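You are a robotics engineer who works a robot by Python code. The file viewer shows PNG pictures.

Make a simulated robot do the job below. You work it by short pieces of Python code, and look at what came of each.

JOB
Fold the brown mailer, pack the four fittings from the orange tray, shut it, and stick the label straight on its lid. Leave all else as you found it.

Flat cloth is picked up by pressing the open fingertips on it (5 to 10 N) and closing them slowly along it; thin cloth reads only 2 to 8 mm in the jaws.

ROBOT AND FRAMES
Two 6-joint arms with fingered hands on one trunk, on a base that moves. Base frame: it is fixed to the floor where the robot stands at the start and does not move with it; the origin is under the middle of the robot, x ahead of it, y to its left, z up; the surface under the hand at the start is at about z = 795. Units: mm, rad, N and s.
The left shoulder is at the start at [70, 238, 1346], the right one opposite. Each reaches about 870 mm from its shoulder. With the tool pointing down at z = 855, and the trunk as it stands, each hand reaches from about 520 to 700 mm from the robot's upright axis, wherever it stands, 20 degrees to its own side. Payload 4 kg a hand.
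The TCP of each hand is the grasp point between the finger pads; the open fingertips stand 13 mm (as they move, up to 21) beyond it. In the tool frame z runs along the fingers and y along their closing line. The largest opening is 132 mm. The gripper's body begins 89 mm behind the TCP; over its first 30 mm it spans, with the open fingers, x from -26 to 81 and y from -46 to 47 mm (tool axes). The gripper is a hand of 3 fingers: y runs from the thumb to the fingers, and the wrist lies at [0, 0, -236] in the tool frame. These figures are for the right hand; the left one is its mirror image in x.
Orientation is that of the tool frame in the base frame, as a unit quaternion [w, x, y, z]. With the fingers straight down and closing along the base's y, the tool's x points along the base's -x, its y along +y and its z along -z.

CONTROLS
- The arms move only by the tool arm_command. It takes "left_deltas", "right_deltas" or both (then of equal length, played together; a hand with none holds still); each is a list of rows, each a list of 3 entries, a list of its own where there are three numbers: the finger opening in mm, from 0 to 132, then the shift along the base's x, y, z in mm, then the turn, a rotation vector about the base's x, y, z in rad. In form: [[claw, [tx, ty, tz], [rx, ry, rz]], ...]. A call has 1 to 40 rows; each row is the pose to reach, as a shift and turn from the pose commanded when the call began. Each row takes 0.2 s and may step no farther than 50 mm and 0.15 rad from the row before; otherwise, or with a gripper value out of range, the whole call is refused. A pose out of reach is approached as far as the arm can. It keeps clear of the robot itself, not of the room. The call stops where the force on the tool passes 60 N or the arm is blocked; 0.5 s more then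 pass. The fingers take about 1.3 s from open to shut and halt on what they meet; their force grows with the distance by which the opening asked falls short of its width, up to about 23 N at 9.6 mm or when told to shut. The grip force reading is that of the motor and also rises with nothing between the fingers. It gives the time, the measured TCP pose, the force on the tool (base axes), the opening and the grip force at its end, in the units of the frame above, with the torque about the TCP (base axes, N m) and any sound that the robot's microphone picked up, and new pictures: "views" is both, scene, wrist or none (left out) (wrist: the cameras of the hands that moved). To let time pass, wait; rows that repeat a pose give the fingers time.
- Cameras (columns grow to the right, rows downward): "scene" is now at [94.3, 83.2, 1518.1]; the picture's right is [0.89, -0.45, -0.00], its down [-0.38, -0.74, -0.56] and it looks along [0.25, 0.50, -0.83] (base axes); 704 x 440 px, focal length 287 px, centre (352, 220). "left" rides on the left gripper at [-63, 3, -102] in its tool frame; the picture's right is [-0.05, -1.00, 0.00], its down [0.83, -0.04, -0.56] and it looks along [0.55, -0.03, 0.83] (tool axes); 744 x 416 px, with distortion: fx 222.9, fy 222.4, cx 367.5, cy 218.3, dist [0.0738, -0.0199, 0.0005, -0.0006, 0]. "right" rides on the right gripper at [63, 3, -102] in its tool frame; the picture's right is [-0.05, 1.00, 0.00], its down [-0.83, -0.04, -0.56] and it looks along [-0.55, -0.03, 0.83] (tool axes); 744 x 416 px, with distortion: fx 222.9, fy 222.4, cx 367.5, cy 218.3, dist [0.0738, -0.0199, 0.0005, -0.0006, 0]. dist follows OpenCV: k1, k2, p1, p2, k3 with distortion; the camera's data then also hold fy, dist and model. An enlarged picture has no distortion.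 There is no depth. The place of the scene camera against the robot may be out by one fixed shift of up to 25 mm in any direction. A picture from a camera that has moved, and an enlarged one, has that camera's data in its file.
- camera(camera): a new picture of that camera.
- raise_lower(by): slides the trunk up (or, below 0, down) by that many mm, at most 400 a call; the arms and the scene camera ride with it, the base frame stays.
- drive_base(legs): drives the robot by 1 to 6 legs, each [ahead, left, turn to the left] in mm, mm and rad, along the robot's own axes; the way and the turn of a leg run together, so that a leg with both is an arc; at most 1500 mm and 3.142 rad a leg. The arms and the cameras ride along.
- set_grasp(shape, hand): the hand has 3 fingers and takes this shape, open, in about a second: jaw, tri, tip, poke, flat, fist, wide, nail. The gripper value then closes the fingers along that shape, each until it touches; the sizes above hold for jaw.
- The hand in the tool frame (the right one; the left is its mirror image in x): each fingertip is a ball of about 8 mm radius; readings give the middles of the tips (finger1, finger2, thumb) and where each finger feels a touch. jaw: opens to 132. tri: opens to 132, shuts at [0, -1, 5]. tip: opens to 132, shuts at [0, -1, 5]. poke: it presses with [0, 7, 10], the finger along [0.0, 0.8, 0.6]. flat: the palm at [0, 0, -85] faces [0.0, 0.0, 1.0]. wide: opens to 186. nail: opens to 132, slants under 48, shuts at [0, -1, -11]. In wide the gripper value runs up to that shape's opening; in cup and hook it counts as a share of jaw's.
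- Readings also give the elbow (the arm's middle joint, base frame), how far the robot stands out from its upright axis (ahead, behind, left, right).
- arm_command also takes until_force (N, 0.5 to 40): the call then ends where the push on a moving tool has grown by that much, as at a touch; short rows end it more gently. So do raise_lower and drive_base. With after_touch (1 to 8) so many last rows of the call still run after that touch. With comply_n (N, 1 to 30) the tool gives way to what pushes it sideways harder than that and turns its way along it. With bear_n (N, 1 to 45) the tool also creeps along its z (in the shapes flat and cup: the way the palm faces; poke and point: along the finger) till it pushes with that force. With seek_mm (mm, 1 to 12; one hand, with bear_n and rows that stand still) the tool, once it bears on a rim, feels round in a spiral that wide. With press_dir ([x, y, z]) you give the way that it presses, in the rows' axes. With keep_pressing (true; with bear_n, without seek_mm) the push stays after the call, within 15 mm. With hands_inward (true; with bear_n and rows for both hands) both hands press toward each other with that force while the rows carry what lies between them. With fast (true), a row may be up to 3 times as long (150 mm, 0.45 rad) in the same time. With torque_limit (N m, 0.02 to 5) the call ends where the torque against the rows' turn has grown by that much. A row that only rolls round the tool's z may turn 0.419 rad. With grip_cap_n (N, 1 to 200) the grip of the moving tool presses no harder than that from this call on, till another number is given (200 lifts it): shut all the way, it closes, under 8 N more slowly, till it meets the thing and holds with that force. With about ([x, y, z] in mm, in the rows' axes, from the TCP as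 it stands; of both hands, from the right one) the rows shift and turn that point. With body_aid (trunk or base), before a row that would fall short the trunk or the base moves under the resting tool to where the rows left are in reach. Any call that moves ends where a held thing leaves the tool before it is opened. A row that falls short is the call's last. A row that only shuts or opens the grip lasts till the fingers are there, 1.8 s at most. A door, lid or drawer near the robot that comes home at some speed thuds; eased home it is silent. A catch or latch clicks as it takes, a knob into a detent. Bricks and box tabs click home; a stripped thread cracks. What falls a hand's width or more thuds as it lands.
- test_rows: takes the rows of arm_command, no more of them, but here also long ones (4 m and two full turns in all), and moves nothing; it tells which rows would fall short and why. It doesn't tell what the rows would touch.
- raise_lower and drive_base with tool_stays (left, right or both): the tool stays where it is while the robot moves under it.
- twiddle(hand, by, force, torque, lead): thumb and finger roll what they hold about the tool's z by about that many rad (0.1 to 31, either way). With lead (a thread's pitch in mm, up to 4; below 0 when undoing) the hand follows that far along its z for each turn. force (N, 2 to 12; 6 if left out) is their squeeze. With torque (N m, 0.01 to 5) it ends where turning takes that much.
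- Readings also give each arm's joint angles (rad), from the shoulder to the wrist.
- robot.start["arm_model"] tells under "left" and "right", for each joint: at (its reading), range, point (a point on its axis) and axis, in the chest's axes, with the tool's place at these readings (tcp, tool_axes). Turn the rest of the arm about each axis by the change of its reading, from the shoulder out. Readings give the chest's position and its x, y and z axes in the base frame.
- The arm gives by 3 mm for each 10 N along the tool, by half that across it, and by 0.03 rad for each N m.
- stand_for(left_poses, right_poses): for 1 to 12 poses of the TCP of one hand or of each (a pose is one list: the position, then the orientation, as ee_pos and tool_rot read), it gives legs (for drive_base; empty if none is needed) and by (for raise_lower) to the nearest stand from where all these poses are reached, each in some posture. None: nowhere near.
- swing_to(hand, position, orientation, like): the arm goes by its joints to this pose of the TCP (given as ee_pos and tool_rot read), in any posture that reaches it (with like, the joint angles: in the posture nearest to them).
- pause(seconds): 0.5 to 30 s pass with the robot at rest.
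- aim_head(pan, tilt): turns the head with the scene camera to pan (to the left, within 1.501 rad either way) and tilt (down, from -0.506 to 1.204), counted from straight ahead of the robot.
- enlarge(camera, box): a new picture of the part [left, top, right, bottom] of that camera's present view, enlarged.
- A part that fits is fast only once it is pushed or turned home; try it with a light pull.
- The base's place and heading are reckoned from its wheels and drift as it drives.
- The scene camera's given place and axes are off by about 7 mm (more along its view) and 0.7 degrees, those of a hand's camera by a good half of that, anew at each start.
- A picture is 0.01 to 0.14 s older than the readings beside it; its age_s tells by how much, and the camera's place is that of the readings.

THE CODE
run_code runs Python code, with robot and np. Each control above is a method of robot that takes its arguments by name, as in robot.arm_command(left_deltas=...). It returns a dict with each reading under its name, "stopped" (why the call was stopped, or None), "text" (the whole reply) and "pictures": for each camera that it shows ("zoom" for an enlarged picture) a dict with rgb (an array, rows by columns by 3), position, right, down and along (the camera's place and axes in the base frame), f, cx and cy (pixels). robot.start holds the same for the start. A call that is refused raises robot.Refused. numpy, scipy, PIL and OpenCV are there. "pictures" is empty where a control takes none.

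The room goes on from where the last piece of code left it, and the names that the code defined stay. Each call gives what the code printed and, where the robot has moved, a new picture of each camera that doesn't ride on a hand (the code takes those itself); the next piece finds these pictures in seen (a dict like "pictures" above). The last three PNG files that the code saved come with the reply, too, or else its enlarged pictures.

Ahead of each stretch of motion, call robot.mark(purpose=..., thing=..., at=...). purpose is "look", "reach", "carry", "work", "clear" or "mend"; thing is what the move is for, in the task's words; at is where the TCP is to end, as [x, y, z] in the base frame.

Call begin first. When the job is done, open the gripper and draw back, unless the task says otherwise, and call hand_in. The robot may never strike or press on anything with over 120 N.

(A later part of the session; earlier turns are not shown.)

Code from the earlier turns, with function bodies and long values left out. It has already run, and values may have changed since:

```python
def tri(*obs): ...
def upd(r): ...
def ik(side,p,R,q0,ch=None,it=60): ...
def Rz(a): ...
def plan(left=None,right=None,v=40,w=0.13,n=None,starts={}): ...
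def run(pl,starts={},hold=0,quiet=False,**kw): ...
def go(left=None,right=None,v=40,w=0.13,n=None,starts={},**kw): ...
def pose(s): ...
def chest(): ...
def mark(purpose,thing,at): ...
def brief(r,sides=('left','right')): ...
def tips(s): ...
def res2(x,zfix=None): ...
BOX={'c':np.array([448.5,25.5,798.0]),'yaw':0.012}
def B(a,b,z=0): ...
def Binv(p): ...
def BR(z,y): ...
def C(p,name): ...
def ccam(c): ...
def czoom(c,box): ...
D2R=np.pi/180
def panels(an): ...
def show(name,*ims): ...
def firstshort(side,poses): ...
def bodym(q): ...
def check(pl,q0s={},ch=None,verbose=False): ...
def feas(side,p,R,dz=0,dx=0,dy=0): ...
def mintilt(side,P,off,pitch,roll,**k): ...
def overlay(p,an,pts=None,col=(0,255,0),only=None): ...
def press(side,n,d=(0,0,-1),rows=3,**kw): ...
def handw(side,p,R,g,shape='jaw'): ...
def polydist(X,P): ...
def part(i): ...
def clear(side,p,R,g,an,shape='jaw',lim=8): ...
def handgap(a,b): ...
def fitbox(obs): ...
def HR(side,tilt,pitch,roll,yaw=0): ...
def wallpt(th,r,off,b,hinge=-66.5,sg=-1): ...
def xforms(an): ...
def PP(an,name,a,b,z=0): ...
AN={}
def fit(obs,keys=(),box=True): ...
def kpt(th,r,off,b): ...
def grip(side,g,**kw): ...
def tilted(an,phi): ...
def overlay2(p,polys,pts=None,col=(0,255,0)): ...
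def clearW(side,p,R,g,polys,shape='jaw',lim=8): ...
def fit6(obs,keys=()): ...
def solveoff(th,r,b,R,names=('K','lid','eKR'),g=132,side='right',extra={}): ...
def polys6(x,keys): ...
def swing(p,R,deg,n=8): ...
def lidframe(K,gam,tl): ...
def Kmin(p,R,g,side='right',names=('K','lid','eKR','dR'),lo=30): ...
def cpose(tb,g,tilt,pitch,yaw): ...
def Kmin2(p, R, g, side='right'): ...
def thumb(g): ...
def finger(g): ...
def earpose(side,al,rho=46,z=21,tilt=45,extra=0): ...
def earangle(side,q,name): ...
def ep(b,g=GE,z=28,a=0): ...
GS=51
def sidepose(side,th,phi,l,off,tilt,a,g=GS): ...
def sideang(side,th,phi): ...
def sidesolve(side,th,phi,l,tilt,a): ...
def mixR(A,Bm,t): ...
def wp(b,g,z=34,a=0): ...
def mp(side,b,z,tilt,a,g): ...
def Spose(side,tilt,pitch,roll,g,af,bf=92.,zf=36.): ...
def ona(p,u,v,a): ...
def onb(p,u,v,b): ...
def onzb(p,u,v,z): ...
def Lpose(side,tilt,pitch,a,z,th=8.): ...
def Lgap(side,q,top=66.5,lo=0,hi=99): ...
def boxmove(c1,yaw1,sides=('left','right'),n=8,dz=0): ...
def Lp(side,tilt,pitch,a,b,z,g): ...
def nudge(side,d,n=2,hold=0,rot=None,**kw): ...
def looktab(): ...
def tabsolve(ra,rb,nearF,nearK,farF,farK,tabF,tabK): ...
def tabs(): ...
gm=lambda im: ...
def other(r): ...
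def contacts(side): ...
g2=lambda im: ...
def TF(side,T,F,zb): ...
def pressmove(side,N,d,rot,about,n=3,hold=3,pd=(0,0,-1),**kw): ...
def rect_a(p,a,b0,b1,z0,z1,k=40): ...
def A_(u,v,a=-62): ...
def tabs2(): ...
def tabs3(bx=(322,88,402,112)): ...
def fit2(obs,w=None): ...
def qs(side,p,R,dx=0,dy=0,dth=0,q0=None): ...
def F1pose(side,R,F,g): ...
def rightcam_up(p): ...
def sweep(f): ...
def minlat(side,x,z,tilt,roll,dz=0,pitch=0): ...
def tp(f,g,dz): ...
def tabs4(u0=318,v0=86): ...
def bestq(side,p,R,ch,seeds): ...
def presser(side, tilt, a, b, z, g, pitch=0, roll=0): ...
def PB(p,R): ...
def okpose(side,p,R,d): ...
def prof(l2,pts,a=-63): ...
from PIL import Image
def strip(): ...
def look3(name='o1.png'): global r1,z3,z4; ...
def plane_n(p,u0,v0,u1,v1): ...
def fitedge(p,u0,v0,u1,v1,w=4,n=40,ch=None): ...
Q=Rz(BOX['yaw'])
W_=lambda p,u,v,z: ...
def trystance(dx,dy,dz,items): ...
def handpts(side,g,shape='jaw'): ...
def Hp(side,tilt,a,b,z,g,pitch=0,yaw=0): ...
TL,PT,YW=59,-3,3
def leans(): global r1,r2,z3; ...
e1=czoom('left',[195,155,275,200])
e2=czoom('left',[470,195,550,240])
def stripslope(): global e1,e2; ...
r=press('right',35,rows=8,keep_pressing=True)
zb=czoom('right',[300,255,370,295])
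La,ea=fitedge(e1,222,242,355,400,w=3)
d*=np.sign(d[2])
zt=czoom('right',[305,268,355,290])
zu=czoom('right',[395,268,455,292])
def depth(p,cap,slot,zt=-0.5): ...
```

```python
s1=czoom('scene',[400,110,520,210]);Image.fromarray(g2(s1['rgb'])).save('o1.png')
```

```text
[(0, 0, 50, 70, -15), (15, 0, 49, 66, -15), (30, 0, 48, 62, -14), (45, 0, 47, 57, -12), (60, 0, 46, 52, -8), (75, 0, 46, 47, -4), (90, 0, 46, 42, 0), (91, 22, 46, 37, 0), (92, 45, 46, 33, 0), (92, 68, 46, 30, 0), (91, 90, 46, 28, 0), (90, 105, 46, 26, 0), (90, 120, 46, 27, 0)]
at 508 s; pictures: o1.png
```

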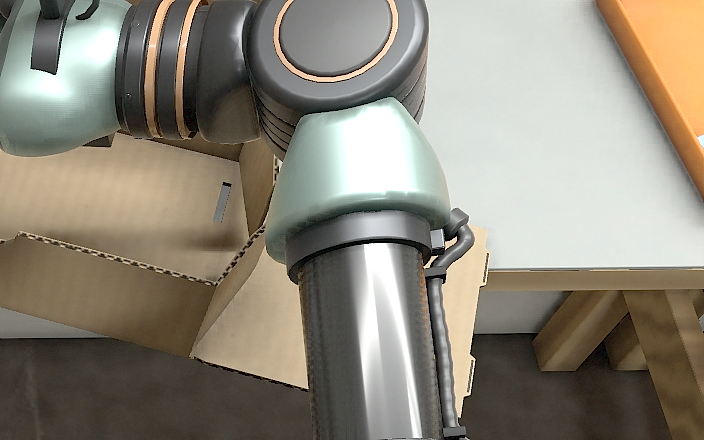

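```python
BOX['c']=BOX['c']+Q@np.array([2.,0,0])
AN.update(F=89,K=89,oL=90,sL=82,iL=98,dR=16)
mark('clear','left side wall',pose('right')[0]+[0,0,10])
r=press('right',2,rows=5);other(r)
pr_,Rr=pose('right');pl_,Rl=pose('left')
way=[(pr_+Q@[0,-12,16],Rr,78),(B(-14,20,122),HR('right',70,0,15),60),(B(-25,-110,135),HR('right',62,0,60),51),(B(-25,-215,105),HR('right',55,0,90),51)]
pl=plan(right=way,v=42,w=0.13);ok=check(pl)
print(min(handgap((pl_,Rl,138),P) for P in pl['right']),[clear('right',*P,AN,lim=8) for P in pl['right']])
```

```text
t 509.4 stopped: None
  left [384.4 184.6 840.4] F [-1.  -0.8 -1.6] M [-0.01 -0.02  0.02] w 138.3 gf 0.7
  right [375.5 184.  879.4] F [-0.6  0.5  4.7] M [-0.04 -0.21  0.07] w 78.8 gf 0.0
  > left_mean force: [0.36, -0.12, -0.24]
  > left_touch: [[-13.0, 71.6, 0.0], -, [-3.4, -67.1, -14.8]]
  > right_mean force: [-1.84, 0.13, 12.21]
  > right_touch: [-, [-16.9, 48.3, 6.6], -]
[]
right 13 rows; err 0.0 margins [1.32 0.28 0.67 1.18 0.47 1.96] body 0.057 jump 0.17 q_end [ 0.17  0.8   0.    1.8   1.68 -1.41 -1.04]
45.4 [{}, {}, {}, {}, {}, {}, {}, {}, {}, {}, {}, {}, {}]
at 509 s; pictures: scene
```

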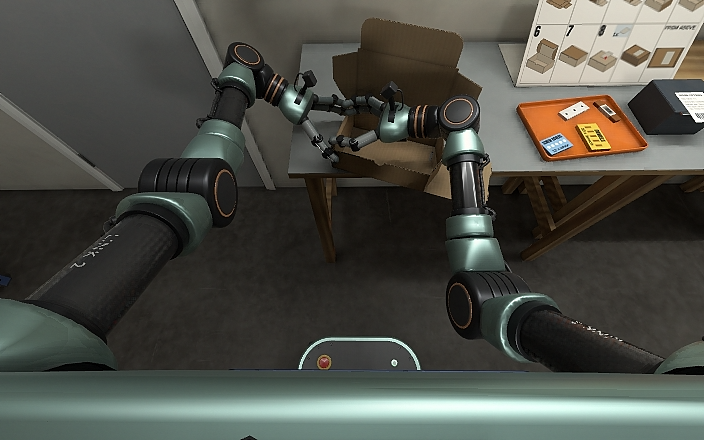

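```python
mark('reach','right side wall of the mailer',pl['right'][-1][0])
r=run(pl);other(r)
l=ccam('left');lz=czoom('left',[290,0,470,100]);s1=czoom('scene',[400,110,520,210]);rr=ccam('right')
show('o1.png',g2(s1['rgb']));show('o2.png',g2(l['rgb']),g2(lz['rgb']),g2(rr['rgb']))
```

```text
t 513.3 stopped: None
  left [385.4 182.7 840.8] F [ 1.   0.6 -1. ] M [ 0.01 -0.    0.01] w 138.3 gf 0.4
  right [ 267.6 -115.8  899.7] F [-0.4 -0.7 -0.1] M [ 0.01 -0.01 -0.01] w 50.8 gf 0.1
  > left_touch: [[-13.4, 72.2, 1.1], -, [-2.2, -69.0, -5.5]]
[]
at 513 s; pictures: scene, o1.png, o2.png
```

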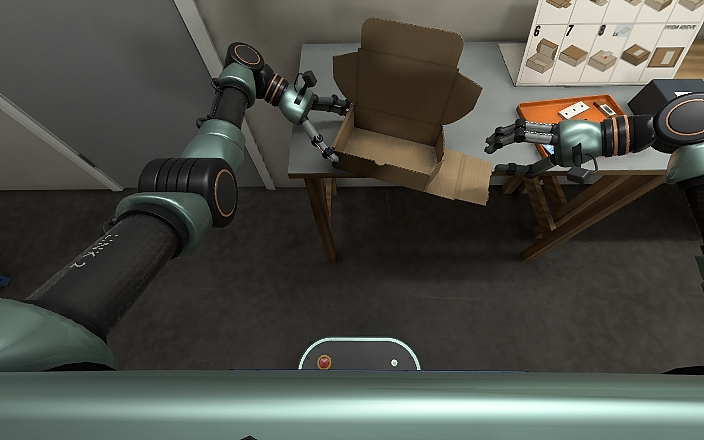

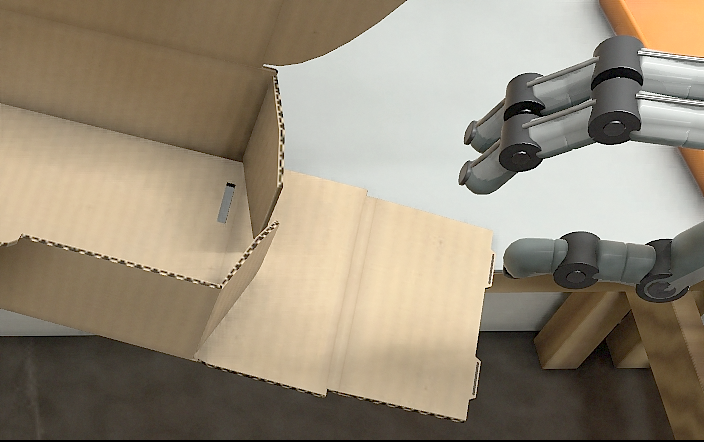

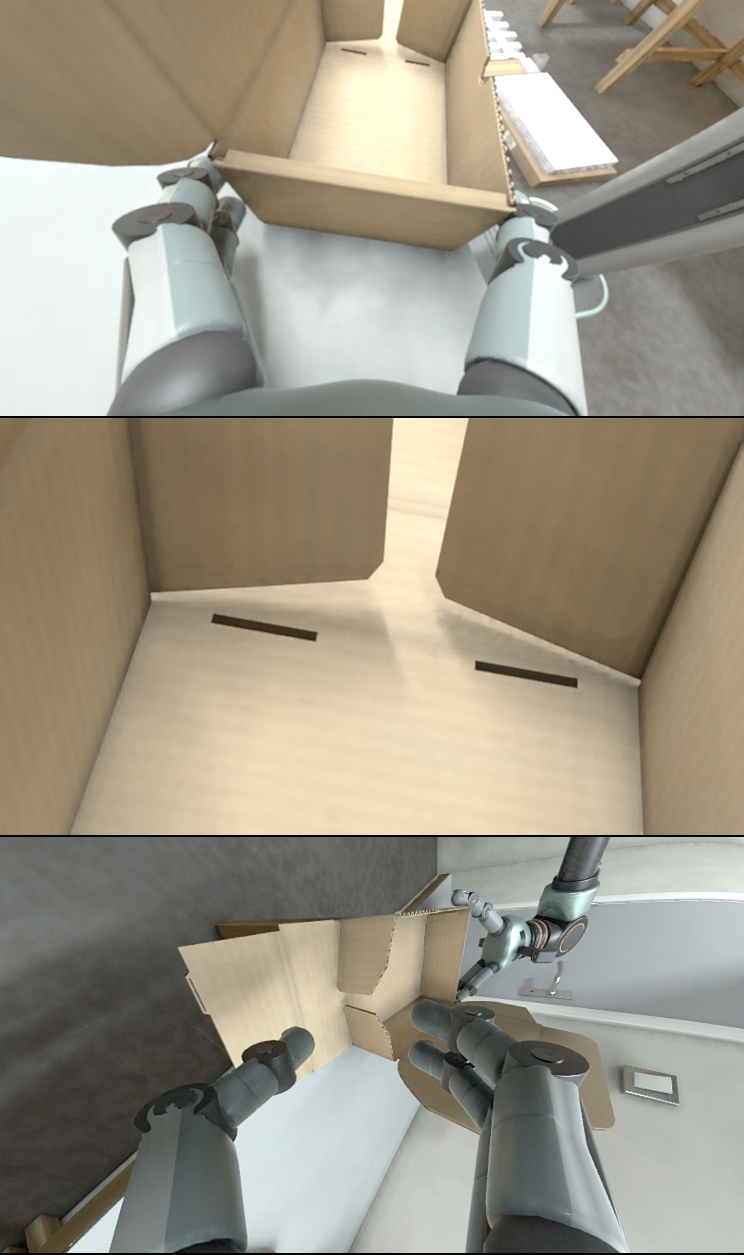

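```python
rz=czoom('right',[300,60,440,240]);Image.fromarray(g2(rz['rgb'])).save('o1.png')
x=fit2([(s1,227,203,(35,-101.5,-1)),(s1,465,421,(-60,-237,-1)),(s1,326,395,(-67,-171,-1)),(s1,196,358,(-67,-107,-1)),(lz,264,209,(35,-101.5,-1)),(lz,526,256,(-35,-101.5,-1))])
print(BOX)
for nm,u,v in(('K root',152,175),('K far bottom',368,161),('F far bottom',443,179),('F root',638,261)): print(nm,onzb(lz,u,v,1.).round(1))
for nm,u,v,z in(('K root top',274,68,59.5),('K kink',281,172,56),('F root top',220,287,59.5),('F kink',255,243,56)): print(nm,onzb(s1,u,v,z).round(1))
```

```text
[354.62  82.62  -0.34] [2.1 0.6 0.7 1.2 2.1 2.6]
{'c': array([354.89,  84.37, 798.  ]), 'yaw': -0.291}
K root [  61.9 -111.9    1. ]
K far bottom [   6.1 -134.6    1. ]
F far bottom [ -15.1 -131.9    1. ]
F root [ -69.1 -108.7    1. ]
K root top [  68.1 -105.2   59.5]
K kink [   5.1 -119.2   56. ]
F root top [ -73.5 -102.2   59.5]
F kink [ -41.1 -114.    56. ]
at 513 s; pictures: o1.png
```

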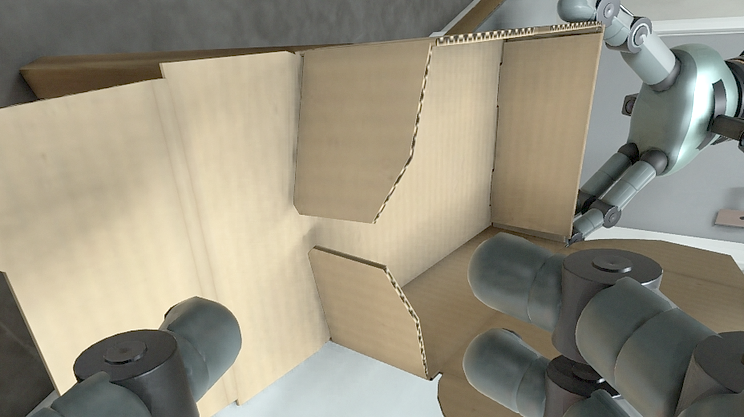

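```python
x=fit2([(s1,227,203,(35,-101.5,-1)),(s1,465,421,(-60,-237,-1)),(s1,326,395,(-67,-171,-1)),(s1,367,190,(67,-171,-1)),(s1,196,358,(-67,-107,-1)),(l,265,223,(67,108.2,-2.3)),(l,456,250,(-67,108.2,-2.3)),(rz,161,64,(-67,-171,-1)),(rz,238,404,(67,-171,-1))])
BOX['c']=np.r_[x[:2],798];BOX['yaw']=x[2];Q=Rz(x[2])
for nm,obs in dict(Kfb=[(lz,368,161),(rz,308,252)],Ffb=[(lz,443,179),(rz,294,205)],Kch=[(lz,384,143),(rz,314,247)],Fch=[(lz,435,157),(rz,300,213),],Kroot=[(lz,152,175),(rz,331,340)],Froot=[(lz,638,261),(rz,303,55)],Ftop=[(s1,275,225),(rz,374,221)],Ktop=[(s1,281,180),(rz,386,267)]).items():
    X,e=tri(*obs);print(nm,Binv(X).round(1),e)
print([Binv(t).round(1) for t in tips('left')])
```

```text
[351.66  83.1   -0.33] [2.  0.6 1.1 2.2 2.4 1.9 3.1 4.1 2.9]
Kfb [  11.4 -122.8    5. ] [1.7, 1.7]
Ffb [ -10.  -125.9    2.5] [2.3, 2.3]
Kch [   7.9 -123.5    9.5] [1.6, 1.6]
Fch [  -7.1 -127.     6.6] [2.6, 2.6]
Kroot [  67.  -107.     0.4] [1.5, 1.5]
Froot [ -65.4 -109.5    0.7] [2.5, 2.5]
Ftop [  -9.3 -121.6   41.9] [0.5, 0.5]
Ktop [  12.3 -118.7   46.6] [2.5, 2.5]
[array([ 79.6, 104.5,  48.2]), array([ 75.9, 114.9,  26.6]), array([-78. ,  95.5,  45.7])]
at 513 s; pictures: none, as the robot has not moved
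```

```python
AN.update(eKR=72,eFR=70,F=89,K=89)
pl_,Rl=pose('left');pr_,Rr=pose('right')
SCH=[(0,0,50,70,-18),(15,0,49,66,-18),(30,0,48,62,-16),(45,0,47,57,-13),(60,0,46,52,-10),(66,27,44,47,-8),(77,35,42,41,-6),(88,45,40,35,-4),(91,68,43,31,-3),(91,90,45,28,-3),(90,105,46,26,-3),(90,122,45,25,-3)]
RP=[sidesolve('right',*s_)[0] for s_ in SCH]
pre=sidepose('right',0,0,88,16,68,-18);pre2=sidepose('right',0,0,52,15,70,-18)
way=[(B(-22,-268,45),HR('right',62,0,90),51),pre,pre2]
pl=plan(right=way,v=38);ok=check(pl);print([clear('right',*P,AN,lim=12) for P in pl['right']])
pl2=plan(right=RP,starts={'right':pre2},v=25);check(pl2)
for s_,P in zip(SCH,RP): print(s_,Binv(P[0]).round(0),clear('right',*P,sideang('right',*s_[:2]),lim=8))
```

```text
right 6 rows; err 0.0 margins [1.11 1.02 0.77 0.91 0.62 1.29] body 0.782 jump 0.17 q_end [ 0.05  0.62  0.    1.29  1.88 -1.37 -1.69]
[{}, {}, {}, {}, {}, {'iR': (-6.1, 'f1tip')}]
right 13 rows; err 1.9 margins [1.17 0.39 0.67 1.01 0.   1.35] body 0.178 jump 0.62 q_end [ 0.46 -0.01  0.    1.72  0.44 -2.   -1.03]
(0, 0, 50, 70, -18) [ -18. -244.  -55.] {'iR': (0.2, 'f1mid')}
(15, 0, 49, 66, -18) [ -18. -246.  -18.] {'iR': (0.0, 'f1mid')}
(30, 0, 48, 62, -16) [ -16. -239.   16.] {'iR': (0.2, 'f1mid')}
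(45, 0, 47, 57, -13) [ -13. -223.   47.] {'iR': (0.4, 'f1tip')}
(60, 0, 46, 52, -10) [ -10. -201.   71.] {'iR': (0.4, 'f2tip')}
(66, 27, 44, 47, -8) [  -8. -168.   88.] {'iR': (0.7, 'f1tip')}
(77, 35, 42, 41, -6) [  -6. -143.   93.] {'iR': (0.7, 'f1tip')}
(88, 45, 40, 35, -4) [  -4. -117.   91.] {'iR': (0.8, 'f2tip')}
(91, 68, 43, 31, -3) [ -3. -97.  81.] {'eFR': (5.8, 'thtip'), 'oR': (7.9, 'thtip'), 'iR': (0.8, 'f1tip')}
(91, 90, 45, 28, -3) [ -3. -88.  66.] {'eFR': (-1.0, 'thtip'), 'eKR': (3.2, 'thtip'), 'oR': (0.0, 'thtip'), 'iR': (0.7, 'f1tip')}
(90, 105, 46, 26, -3) [ -3. -87.  55.] {'eFR': (-3.2, 'thtip'), 'eKR': (2.2, 'thtip'), 'oR': (-0.8, 'thtip'), 'iR': (0.7, 'f1tip')}
(90, 122, 45, 25, -3) [ -3. -91.  42.] {'eFR': (-3.1, 'thtip'), 'eKR': (2.2, 'thtip'), 'oR': (2.9, 'thtip'), 'iR': (0.6, 'f1tip')}
at 513 s; pictures: none, as the robot has not moved
```

```python
def sidepose(side,th,phi,l,off,tilt,a,g=GS,pitch=0):
    s=1 if side=='left' else -1
    t=th*D2R;f=phi*D2R
    top=np.array([107+64*np.cos(t),64*np.sin(t)]);cr=top+6.5*np.array([np.cos(t+f/2),np.sin(t+f/2)])
    d=np.array([np.cos(t+f),np.sin(t+f)]);m=np.array([d[1],-d[0]]);c=cr+l*d+off*m
    R=HR(side,tilt,pitch,90);return (B(a,s*c[0],c[1])-R@finger(g),R,g)
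def sidesolve(side,th,phi,l,tilt,a,pitch=0,g=GS):
    n='L' if side=='left' else 'R'
    for off in np.arange(9.5,40,.5):
        q=sidepose(side,th,phi,l,off,tilt,a,g,pitch);X,r_=handw(side,*q);P=panels(sideang(side,th,phi))['i'+n]
        if (polydist(Binv(X)[:36],P)-r_[:36]-1.2).min()>=0: return q,off
SCH=[(0,0,50,70,-18,0),(15,0,49,66,-18,2),(30,0,48,62,-16,5),(45,0,47,57,-12,8),(60,0,46,52,-8,11),(66,27,44,47,-4,14),(77,35,42,41,0,16),(88,45,40,35,3,18),(91,68,42,31,5,19),(91,90,43,28,6,20),(90,105,44,26,6,20),(90,122,44,25,6,20)]
RS=[sidesolve('right',*s_) for s_ in SCH];RP=[x[0] for x in RS]
o0=RS[0][1];pre=sidepose('right',0,0,95,o0+5,68,-18);pre2=sidepose('right',0,0,51,o0+4,70,-18)
way=[(B(-22,-272,40),HR('right',62,0,90),51),pre,pre2]
pl=plan(right=way,v=38);ok=check(pl);print(o0,[clear('right',*P,AN,lim=12) for P in pl['right']])
pl2=plan(right=RP,starts={'right':pre2},v=25);check(pl2,q0s={'right':[0.05,0.62,0,1.29,1.88,-1.37,-1.69]})
q=np.array([0.05,0.62,0,1.29,1.88,-1.37,-1.69])
for s_,P in zip(SCH,RP):
    q,e,mg,_=ik('right',P[0],P[1],q);print(s_,Binv(P[0]).round(0),q.round(2),round(bodym(q),2),clear('right',*P,sideang('right',*s_[:2]),lim=8))
for tl in(25,14):
    P=Lp('right',tl,20,6,104,22,8);q,e,mg,_=ik('right',P[0],P[1],q);print(q.round(2),e,bodym(q))
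```

```text
right 7 rows; err 0.0 margins [1.11 1.   0.77 0.9  0.6  1.25] body 0.756 jump 0.15 q_end [ 0.07  0.6   0.    1.24  1.86 -1.38 -1.72]
25.0 [{}, {}, {}, {}, {}, {}, {'iR': (4.3, 'f2mid')}]
right 12 rows; err 0.0 margins [1.15 0.3  0.51 1.01 0.2  1.36] body 0.056 jump 0.27 q_end [ 0.29 -0.1   0.    1.94  0.21 -1.77 -1.24]
(0, 0, 50, 70, -18, 0) [ -18. -244.  -55.] [ 0.07  0.6   0.    1.25  1.86 -1.38 -1.71] 0.76 {'iR': (0.2, 'f1mid')}
(15, 0, 49, 66, -18, 2) [ -17. -246.  -19.] [ 0.01  0.69  0.    1.44  1.85 -1.3  -1.58] 0.85 {'iR': (0.2, 'f2mid')}
(30, 0, 48, 62, -16, 5) [ -14. -239.   16.] [-0.01  0.76  0.    1.61  1.81 -1.24 -1.46] 0.92 {'iR': (0.2, 'f2mid')}
(45, 0, 47, 57, -12, 8) [  -8. -223.   47.] [ 0.02  0.79  0.    1.75  1.68 -1.22 -1.3 ] 0.95 {'iR': (0.1, 'f2tip')}
(60, 0, 46, 52, -8, 11) [  -4. -201.   72.] [ 0.09  0.74  0.    1.87  1.49 -1.27 -1.14] 0.9 {'iR': (0.4, 'f2tip')}
(66, 27, 44, 47, -4, 14) [   1. -168.   89.] [ 0.19  0.58  0.    1.95  1.23 -1.43 -1.02] 0.74 {'iR': (0.5, 'f1tip')}
(77, 35, 42, 41, 0, 16) [   5. -143.   94.] [ 0.27  0.4   0.    1.99  0.97 -1.61 -0.99] 0.56 {'iR': (0.0, 'f1tip')}
(88, 45, 40, 35, 3, 18) [   8. -118.   93.] [ 0.32  0.19  0.    2.01  0.68 -1.76 -1.04] 0.35 {'iR': (0.2, 'f1tip')}
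(91, 68, 42, 31, 5, 19) [  9. -99.  84.] [ 0.33  0.03  0.    1.99  0.46 -1.81 -1.12] 0.19 {'eKR': (4.4, 'thtip'), 'iR': (0.1, 'f1tip')}
(91, 90, 43, 28, 6, 20) [ 10. -90.  70.] [ 0.32 -0.06  0.    1.97  0.31 -1.81 -1.19] 0.1 {'eKR': (-6.0, 'thtip'), 'oR': (2.1, 'thtip'), 'sR': (7.7, 'thtip'), 'iR': (0.1, 'f1tip')}
(90, 105, 44, 26, 6, 20) [  9. -88.  60.] [ 0.31 -0.1   0.    1.96  0.23 -1.8  -1.22] 0.06 {'eKR': (-9.3, 'thtip'), 'oR': (0.2, 'thtip'), 'iR': (0.2, 'f1tip')}
(90, 122, 44, 25, 6, 20) [  9. -90.  45.] [ 0.29 -0.1   0.    1.94  0.21 -1.77 -1.24] 0.06 {'eKR': (-9.0, 'thtip'), 'oR': (2.1, 'thtip'), 'iR': (0.1, 'f1tip')}
[ 0.23 -0.05  0.    1.96  0.26 -1.72 -1.23] 0.00204358248753873 0.11290174486986568
[ 0.27 -0.23  0.    1.93 -0.11 -1.8  -1.32] 0.0006018018471519026 -0.06848228381166896
at 513 s; pictures: none, as the robot has not moved
```

```python
PL=Hp('left',TL,0,101.5,42,142,PT,YW);print(Binv(PL[0]),Binv(pl_))
pl=plan(left=[PL],right=way,v=38);ok=check(pl)
mark('reach','right side wall of the mailer',pre2[0])
r=run(pl);other(r)
mark('work','mailer (held at its left end)',PL[0])
r=grip('left',130,grip_cap_n=9);contacts('left');print([Binv(t).round(1) for t in tips('left')])
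l=ccam('left');rr=ccam('right');s1=czoom('scene',[320,90,540,230]);show('o1.png',g2(s1['rgb']));show('o2.png',g2(l['rgb']),g2(rr['rgb']))
```

```text
[  0.43 102.88  42.79] [  0.24 105.14  42.8 ]
left 7 rows; err 0.0 margins [1.94 0.4  0.37 1.85 0.25 2.79] body 0.349 jump 0.08 q_end [ 1.03  0.    0.    0.4   0.99 -1.75 -0.21]
right 7 rows; err 0.0 margins [1.11 1.   0.77 0.9  0.6  1.25] body 0.756 jump 0.15 q_end [ 0.07  0.6   0.    1.24  1.86 -1.38 -1.72]
t 515.9 stopped: None
  left [385.  183.2 839.7] F [ 0.1  0.1 -0.4] M [ 0.02 -0.    0.04] w 138.3 gf 0.7
  right [ 257.5 -142.5  740.7] F [-0.6 -0.2 -1. ] M [ 0.02 -0.   -0.01] w 50.9 gf 0.0
  > left_touch: [[-13.5, 71.9, 0.4], -, [-1.6, -68.9, -4.8]]
[]
t 516.8 stopped: None
  left [385.  183.4 840.1] F [ 0.5  0.6 -0.2] M [ 0.   -0.03 -0.02] w 133.7 gf 9.2
  > left_mean force: [0.04, 0.3, -0.25]
  > left_touch: [[-11.9, 71.2, 2.9], [9.3, 71.4, 9.5], [-1.7, -64.9, -8.2]]
  > right_mean force: [-0.4, -0.37, -0.23]
  > right_touch: [-, [-11.3, 57.6, -19.1], -]
[[-11.9, 71.2, 2.9], [9.3, 71.4, 9.5], [-1.7, -64.9, -8.2]]
[ 71.5 100.6  47.1] n [-1.    0.04  0.05] 6.4
[ 70.3 105.9  25.6] n [-0.57 -0.82  0.05] 6.6
[-65.2 108.6  51.1] n [0.51 0.71 0.49] 16.4
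[array([ 77.9, 100.4,  46.8]), array([ 74. , 111.3,  25.3]), array([-73.5,  97. ,  43.1])]
at 517 s; pictures: scene, o1.png, o2.png
```

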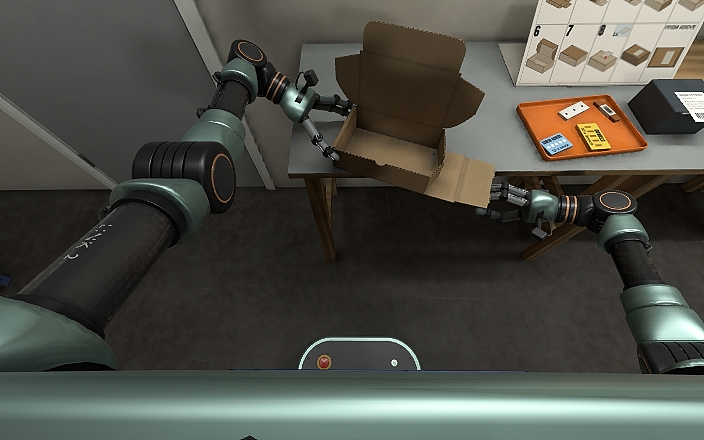

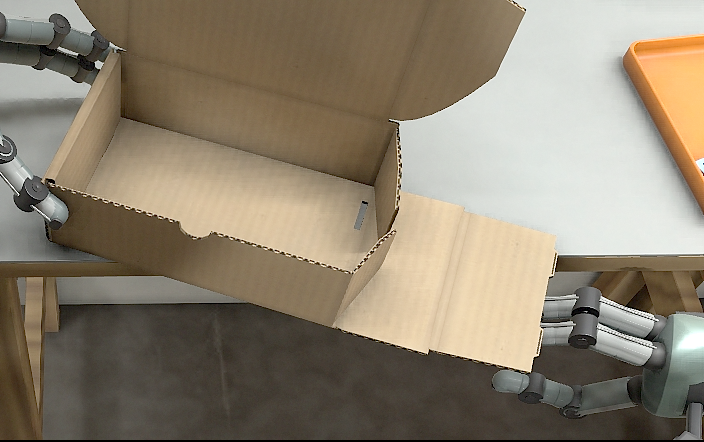

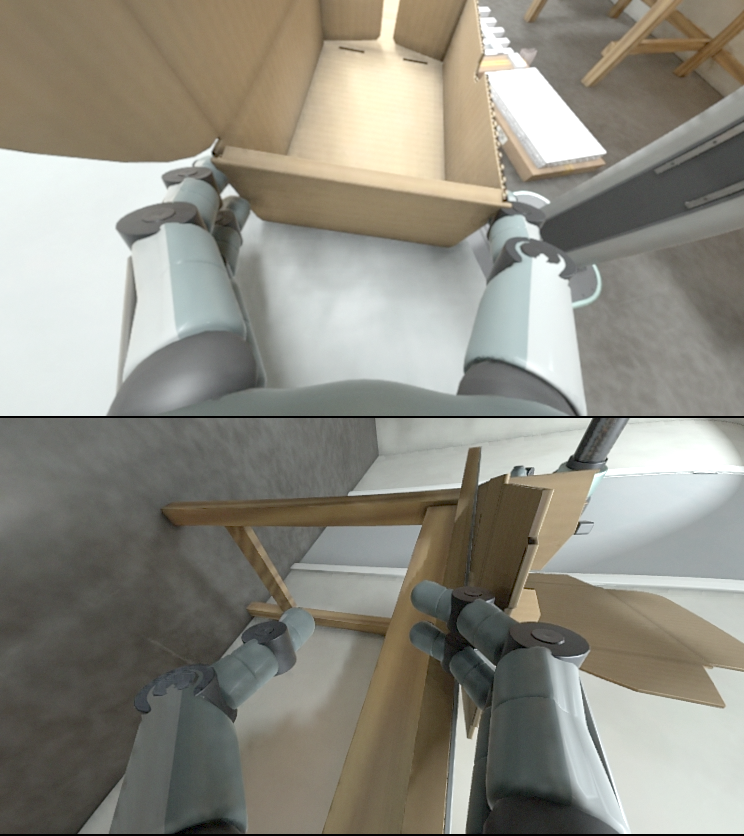

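```python
x=fit2([(s1,361,215,(35,-101.5,-1)),(s1,535,373,(-60,-237,-1)),(s1,428,353,(-67,-171,-1)),(s1,464,205,(67,-171,-1)),(s1,334,327,(-67,-107,-1)),(l,259,221,(67,108.2,-2.3)),(l,450,246,(-67,108.2,-2.3))])
BOX['c']=np.r_[x[:2],798];BOX['yaw']=x[2];Q=Rz(x[2])
RS=[sidesolve('right',*s_) for s_ in SCH];RP=[x[0] for x in RS]
mark('work','right side wall of the mailer',RP[3][0])
r=go(right=RP[0:4],v=20);other(r)
def lookR():
    global l,rr,s1,lz
    l=ccam('left');rr=ccam('right');s1=czoom('scene',[320,70,540,220]);lz=czoom('left',[290,0,470,100]);show('o1.png',g2(s1['rgb']));show('o2.png',g2(lz['rgb']),g2(rr['rgb']))
lookR()
```

```text
[350.59  80.35  -0.35] [2.4 4.1 1.1 1.9 3.3 2.2 2.3]
right 6 rows; err 0.0 margins [1.09 1.05 0.71 0.97 0.71 1.34] body 0.809 jump 0.13 q_end [-0.04  0.83  0.    1.8   1.7  -1.14 -1.28]
t 518.5 stopped: None
  left [384.8 183.1 839.8] F [ 0.6  0.6 -0.6] M [-0.01  0.    0.02] w 131.5 gf 3.6
  right [ 264.1 -124.5  841.6] F [-0.9 -0.7 -0.5] M [ 0.    0.02 -0.03] w 51.1 gf 0.1
  > left_touch: [[-13.0, 71.0, 3.0], -, [-2.2, -63.4, -6.4]]
[]
at 518 s; pictures: scene, o1.png, o2.png
```

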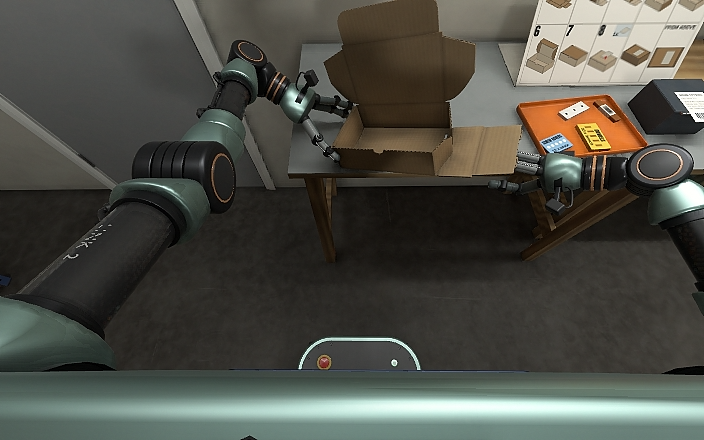

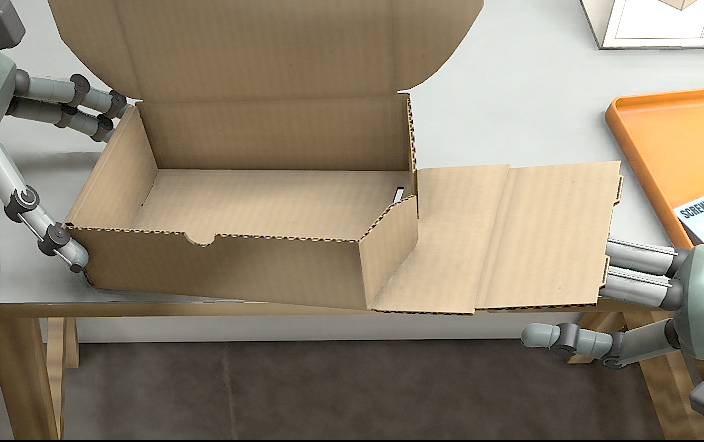

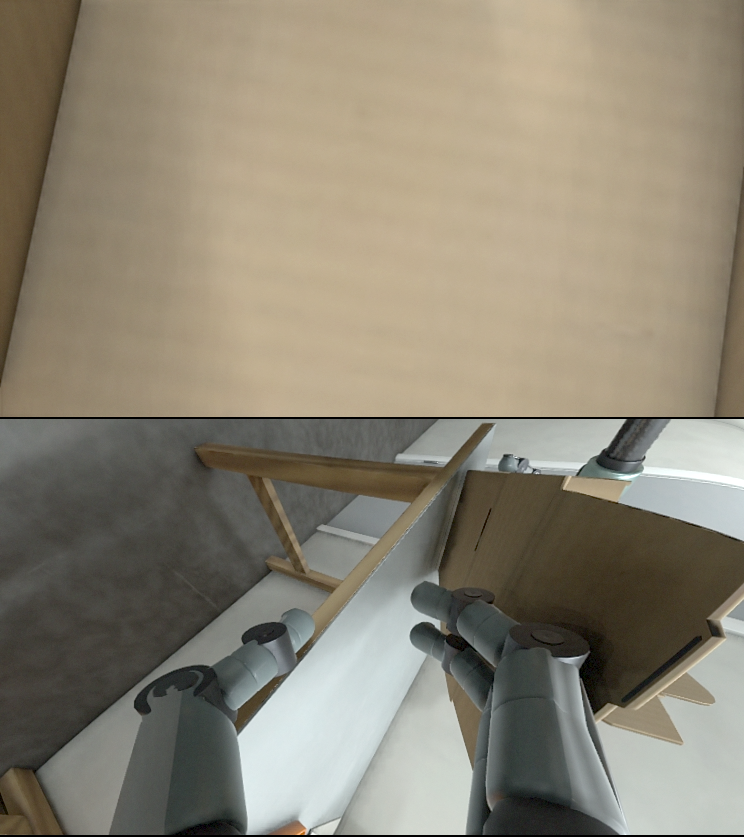

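```python
mark('mend','mailer',pre2[0])
back=[RP[2],RP[1],RP[0],sidepose('right',0,0,52,RS[0][1]+8,70,-18)]
r=go(right=back,v=18,hold=1);other(r);contacts('left')
l=ccam('left');s1=czoom('scene',[320,90,540,230]);show('o1.png',g2(s1['rgb']));show('o2.png',g2(l['rgb']))
```

```text
right 7 rows; err 0.0 margins [1.08 1.01 0.78 0.97 0.68 1.28] body 0.772 jump 0.08 q_end [ 0.02  0.61  0.    1.28  1.89 -1.33 -1.72]
t 520.3 stopped: None
  left [385.  183.1 840. ] F [0.1 1.  0.2] M [-0.03  0.01  0.01] w 132.3 gf 5.0
  right [ 249.1 -145.1  737.8] F [ 0.1 -0.2  0.4] M [-0.   -0.01 -0.01] w 50.8 gf 0.0
  > left_touch: [[-11.8, 71.5, 5.9], -, [-1.2, -64.0, -6.7]]
[]
[[-11.8, 71.5, 5.9], None, [-1.2, -64.0, -6.7]]
[ 69.  102.9  45.3] n [-0.9  -0.33 -0.27] 4.9
[-67.3 108.2  49.8] n [0.57 0.69 0.44] 15.6
at 520 s; pictures: scene, o1.png, o2.png
```

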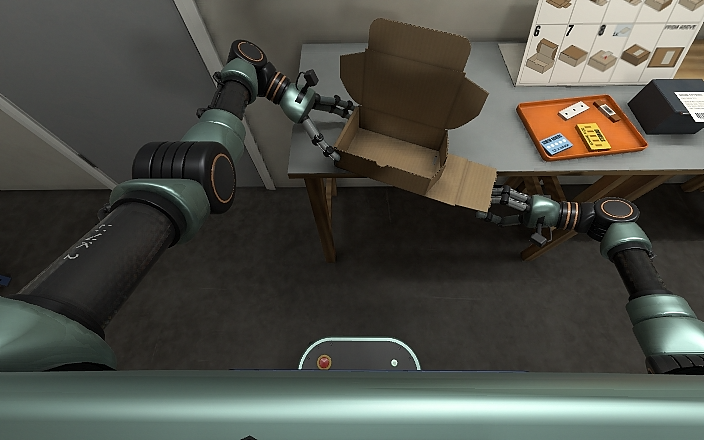

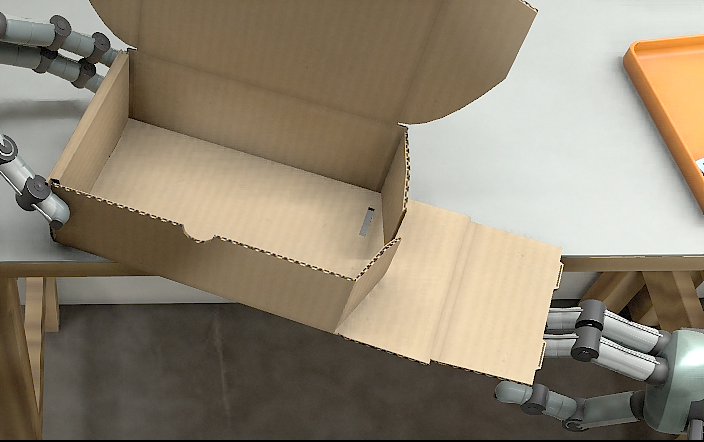

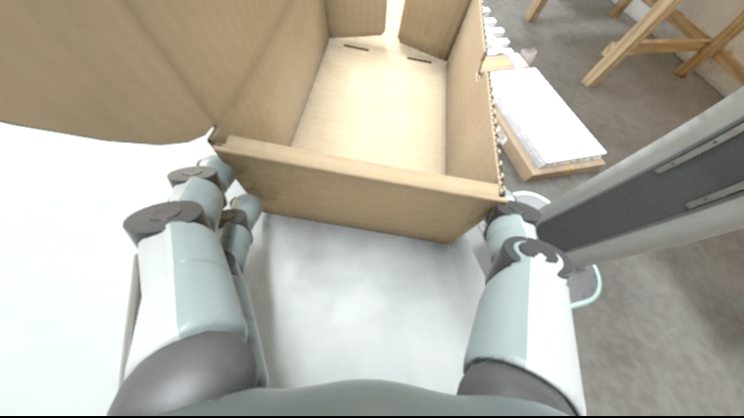

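```python
x=fit2([(s1,367,222,(35,-101.5,-1)),(s1,532,385,(-60,-237,-1)),(s1,430,362,(-67,-171,-1)),(s1,470,216,(67,-171,-1)),(s1,335,333,(-67,-107,-1)),(l,448,243,(-67,108.2,-2.3)),(s1,130,118,(65.3,99.5,-0.5)),(s1,381,191,(65.3,-104,-0.5))])
BOX['c']=np.r_[x[:2],798];BOX['yaw']=x[2];Q=Rz(x[2])
pl_,Rl=pose('left');pr_,Rr=pose('right');print(Binv(pl_),[Binv(t).round(1) for t in tips('left')])
AN.update(F=86,K=86)
PF=lambda g,b=42,z=43,a=-69,tl=56:Hp('left',tl,a,b,z,g,0,0)
way=[(pl_+Q@[0,4,1],Rl,158),(pl_+Q@[-4,30,10],Rl,150),Hp('left',57,-40,138,66,90),PF(50,120,98),PF(44,75,92),PF(40,50,58),PF(36)]
pl=plan(left=way,v=35);ok=check(pl)
for P in pl['left']: print(Binv(P[0]).round(0),round(P[2]),clear('left',*P,AN,lim=8))
print(clear('left',*PF(2),AN,lim=10))
```

```text
[346.06  78.13  -0.38] [1.  1.4 0.2 0.5 2.8 3.2 0.4 0.7]
[ -2.5 111.9  42. ] [array([ 74.5, 109.9,  46.7]), array([ 65.4, 119.3,  25.4]), array([-75. ,  99.4,  43. ])]
   left 5 [343.84 221.37 883.58] [ 0.82  0.06  0.    0.96  1.06 -2.01 -0.05] 4.5 0.36
   left 6 [326.7  215.03 898.1 ] [ 0.76  0.05  0.    1.12  1.09 -2.01  0.06] 17.4 0.332
   left 7 [314.41 184.07 893.66] [ 0.71 -0.02  0.    1.19  1.05 -2.01  0.09] 13.7 0.252
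   left 8 [305.89 162.6  871.98] [ 0.67 -0.06  0.    1.2   1.   -2.01  0.07] 3.4 0.191
left 10 rows; err 17.4 margins [1.78 0.3  0.17 1.77 0.   2.69] body 0.145 jump 0.26 q_end [ 0.63 -0.1   0.    1.17  0.94 -1.97  0.01]
[ -3. 115.  43.] 151 {'F': (6.3, 'thtip'), 'eFL': (6.3, 'thtip')}
[ -6. 137.  50.] 151 {}
[-16. 142.  57.] 132 {}
[-28. 142.  63.] 111 {}
[-40. 142.  69.] 90 {}
[-55. 132.  86.] 69 {}
[-69. 120. 100.] 49 {}
[-69.  87.  96.] 45 {}
[-68.  64.  74.] 42 {'sL': (4.9, 'f1mid'), 'iL': (4.9, 'f1mid')}
[-69.  46.  46.] 36 {'eFL': (-1.7, 'f1prox'), 'oL': (-5.9, 'f1prox'), 'sL': (-8.2, 'f1prox'), 'iL': (-8.2, 'f1prox')}
{'F': (-1.2, 'thtip'), 'eFL': (-2.7, 'f1prox'), 'oL': (-6.1, 'f1prox'), 'sL': (-7.9, 'f1prox'), 'iL': (-7.6, 'f1prox')}
at 520 s; pictures: none, as the robot has not moved
```

```python
for tl,b_,z_ in((50,30,46),(46,32,46),(42,36,46),(38,40,46),(46,25,48),(56,24,48)):
    P=PF(36,b_,z_,-69,tl);out=[]
    for dz in(0,80,160):
        q,e,mg,_=ik('left',P[0]-[0,0,dz],P[1],np.array([.63,-.1,0,1.17,.94,-1.9,0]));out.append((round(float(e),1),round(float(bodym(q)),3),round(float(mg.min()),2)))
    print(tl,b_,z_,clear('left',*P,AN,lim=6),out)
RS=[sidesolve('right',*s_) for s_ in SCH];RP=[x[0] for x in RS]
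for d in[(0,0,0),(0,0,80),(0,0,160),(0,-30,80),(-30,0,80)]:
    print(d,trystance(*d,[('right',RP+[Lp('right',22,20,6,104,22,8)])]),trystance(*d,[('right',RP+[Lp('right',14,20,6,104,22,8)])]))
```

```text
50 30 46 {'sL': (5.9, 'f1prox'), 'iL': (5.9, 'f1prox')} [(0.4, 0.077, 0.0), (0.0, 0.086, 0.16), (0.0, 0.126, 0.28)]
46 32 46 {} [(8.0, 0.054, 0.0), (0.0, 0.061, 0.14), (0.0, 0.096, 0.26)]
42 36 46 {} [(15.6, 0.033, 0.0), (0.0, 0.039, 0.12), (0.0, 0.071, 0.24)]
38 40 46 {} [(22.7, 0.01, 0.0), (0.0, 0.015, 0.11), (0.0, 0.045, 0.22)]
46 25 48 {} [(8.9, 0.035, 0.0), (0.0, 0.044, 0.14), (0.0, 0.079, 0.25)]
56 24 48 {'sL': (3.9, 'f1prox'), 'iL': (3.9, 'f1prox')} [(0.0, 0.101, 0.03), (0.0, 0.113, 0.18), (0.0, 0.166, 0.3)]
(0, 0, 0) [0.0, 0.041, 0.19, ''] [0.0, -0.09, 0.15, '']
(0, 0, 80) [0.0, 0.061, 0.3, ''] [0.0, -0.049, 0.19, '']
(0, 0, 160) [1544.4, 0.598, 0.0, ''] [1511.5, 0.598, 0.0, '']
(0, -30, 80) [0.0, -0.054, 0.19, ''] [0.0, -0.158, 0.08, '']
(-30, 0, 80) [0.0, 0.072, 0.31, ''] [0.0, -0.024, 0.22, '']
at 520 s; pictures: none, as the robot has not moved
```

```python
mark('mend','mailer',pl_+Q@[-20,30,15])
r=go(left=[(pl_+Q@[0,3,1],Rl,156),(pl_+Q@[-4,28,9],Rl,150),Hp('left',57,-28,140,60,112)],v=30,grip_cap_n=20);other(r)
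zt=czoom('scene',[325,100,385,170]);show('o1.png',g2(zt['rgb']))
r=upd(robot.raise_lower(by=70,tool_stays='right'));brief(r);other(r);cp,cR=chest();print(cp)
l=ccam('left');s1=czoom('scene',[320,110,540,250]);show('o2.png',g2(s1['rgb']),g2(l['rgb']))
```

```text
left 4 rows; err 0.0 margins [1.85 0.41 0.23 1.88 0.1  2.72] body 0.375 jump 0.16 q_end [ 1.    0.05  0.    0.55  0.98 -1.91 -0.25]
t 521.6 stopped: None
  left [371.3 220.7 860.9] F [0.4 0.5 0.3] M [-0.03  0.03  0.02] w 115.2 gf 9.1
  right [ 248.8 -144.9  737.6] F [1.  0.1 0. ] M [-0.03  0.03  0.02] w 50.8 gf 0.0
[]
t 523.2 stopped: None
  left [371.1 221.2 931.1] F [ 0.4  0.3 -0.1] M [-0.02 -0.02  0.02] w 111.5 gf 0.1
  right [ 249.4 -144.9  737.3] F [-0.4 -0.4 -0.2] M [ 0.02  0.01 -0.01] w 50.8 gf 0.1
[]
[-219.55  141.88 1239.6 ]
at 523 s; pictures: scene, o1.png, o2.png
```

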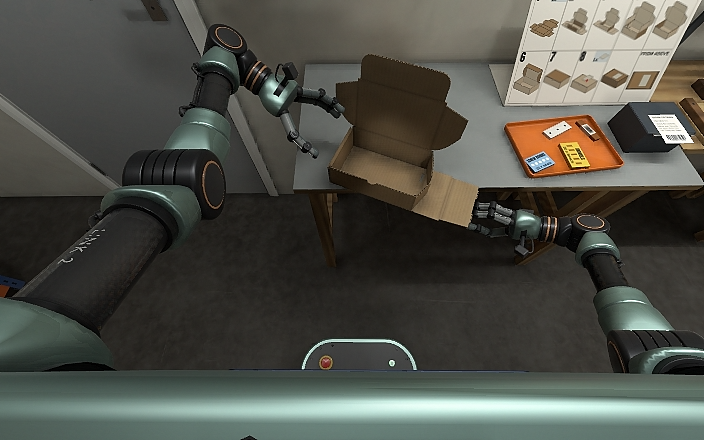

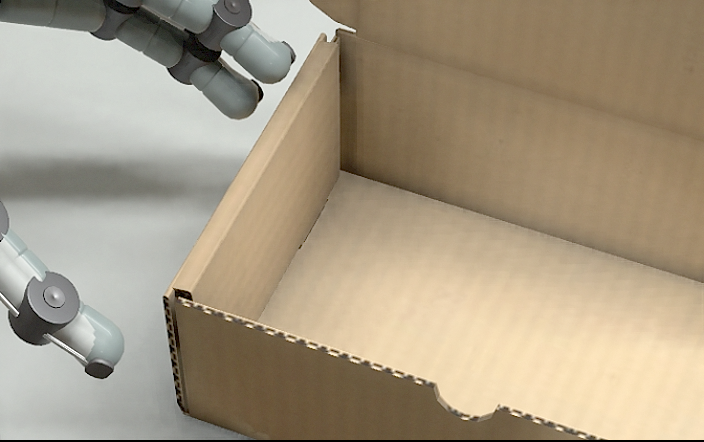

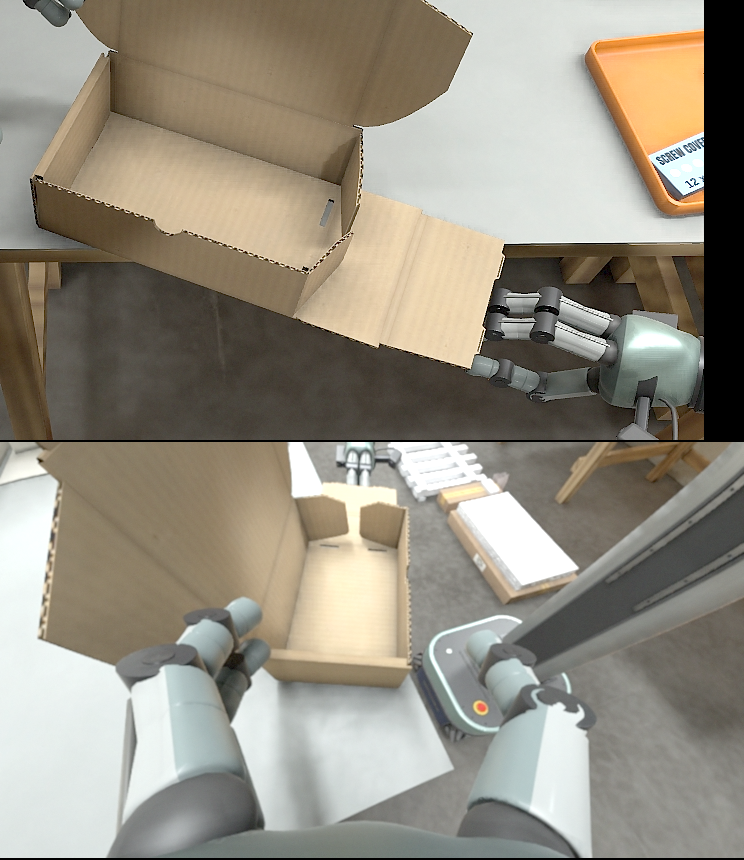

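```python
x=fit2([(s1,327,212,(35,-101.5,-1)),(s1,472,369,(-60,-237,-1)),(s1,379,347,(-67,-171,-1)),(s1,423,209,(67,-171,-1)),(s1,296,317,(-67,-107,-1)),(s1,37,224,(-67,108.2,-2.3)),(s1,111,112,(65.3,99.5,-0.5)),(s1,341,187,(65.3,-104,-0.5))])
BOX['c']=np.r_[x[:2],798];BOX['yaw']=x[2];Q=Rz(x[2])
for u,v in((41,180),(306,272),(112,53),(361,127)): print(onzb(s1,u,v,60).round(1))
PF=lambda g,b=32,z=45,a=-68.5,tl=47:Hp('left',tl,a,b,z,g,0,0)
way=[PF(56,85,108,-62,52),PF(42,50,72),PF(36)]
pl=plan(left=way,v=35);ok=check(pl)
for P in pl['left']: print(Binv(P[0]).round(0),round(P[2]),clear('left',*P,AN,lim=8))
mark('reach','front wall of the mailer',PF(0)[0])
if ok:
    r=run(pl);other(r);l=ccam('left');show('o2.png',g2(l['rgb']))
```

```text
[346.42  93.86  -0.4 ] [0.7 2.6 0.8 1.1 0.3 3.1 1.3 1.6]
[-65.2 102.8  60. ]
[ -66.2 -102.1   60. ]
[ 71.7 102.7  60. ]
[  74.8 -102.7   60. ]
left 5 rows; err 0.0 margins [1.73 0.27 0.8  1.88 0.01 2.86] body 0.102 jump 0.19 q_end [ 0.58 -0.13  0.    1.13  0.72 -1.91 -0.12]
[-40. 112. 125.] 90 {}
[-53.  97. 116.] 69 {}
[-63.  79. 101.] 52 {}
[-68.  55.  77.] 43 {}
[-68.  35.  48.] 36 {'sL': (7.5, 'f1prox'), 'iL': (7.5, 'f1prox')}
t 525.4 stopped: None
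  left [298.9 151.7 846.8] F [0.4 0.5 0.8] M [-0.01 -0.01  0.02] w 34.6 gf 0.0
  right [ 249.3 -145.3  737.7] F [-0.7  0.7 -0.7] M [0.   0.   0.02] w 50.8 gf 0.0
[]
at 525 s; pictures: scene, o2.png
```

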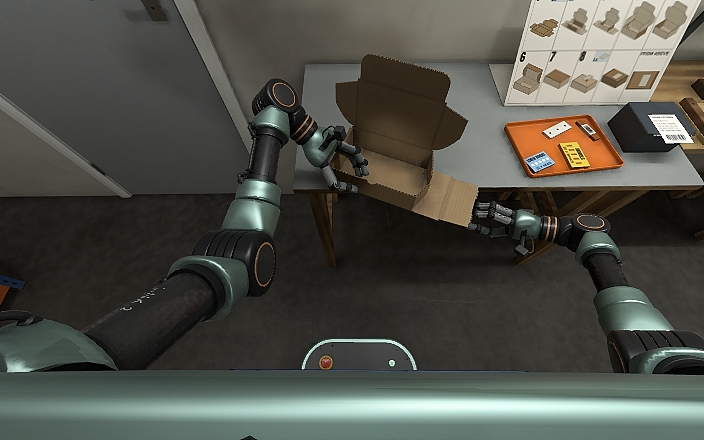

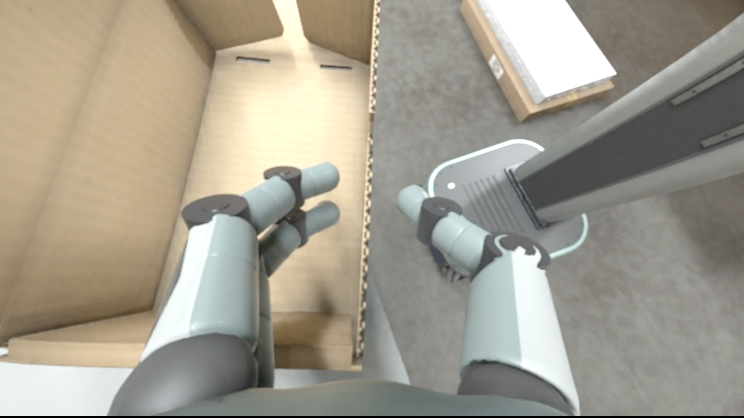

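```python
mark('work','front wall of the mailer',pose('left')[0])
r=grip('left',0,grip_cap_n=18);other(r);contacts('left')
s1=czoom('scene',[320,110,540,250]);l=ccam('left');show('o2.png',g2(s1['rgb']),g2(l['rgb']))
```

```text
t 527.4 stopped: None
  left [299.  151.8 846.9] F [-0.7  0.5  0.9] M [-0.   -0.01  0.03] w 0.9 gf 17.6
  > left_mean force: [-0.2, 0.04, -0.02]
  > left_touch: [[-11.0, 1.8, 4.0], [11.6, 2.1, 4.9], [-0.4, -1.5, 2.7]]
  > right_mean force: [0.29, 0.12, 0.05]
[]
[[-11.0, 1.8, 4.0], [11.6, 2.1, 4.9], [-0.4, -1.5, 2.7]]
[-64.2  24.8  54.2] n [-0.99  0.13 -0.01] 5.2
[-63.9  39.6  37.1] n [-1.   -0.04  0.01] 5.0
[-67.5  33.   47.3] n [ 0.99 -0.16  0.04] 6.4
at 527 s; pictures: scene, o2.png
```

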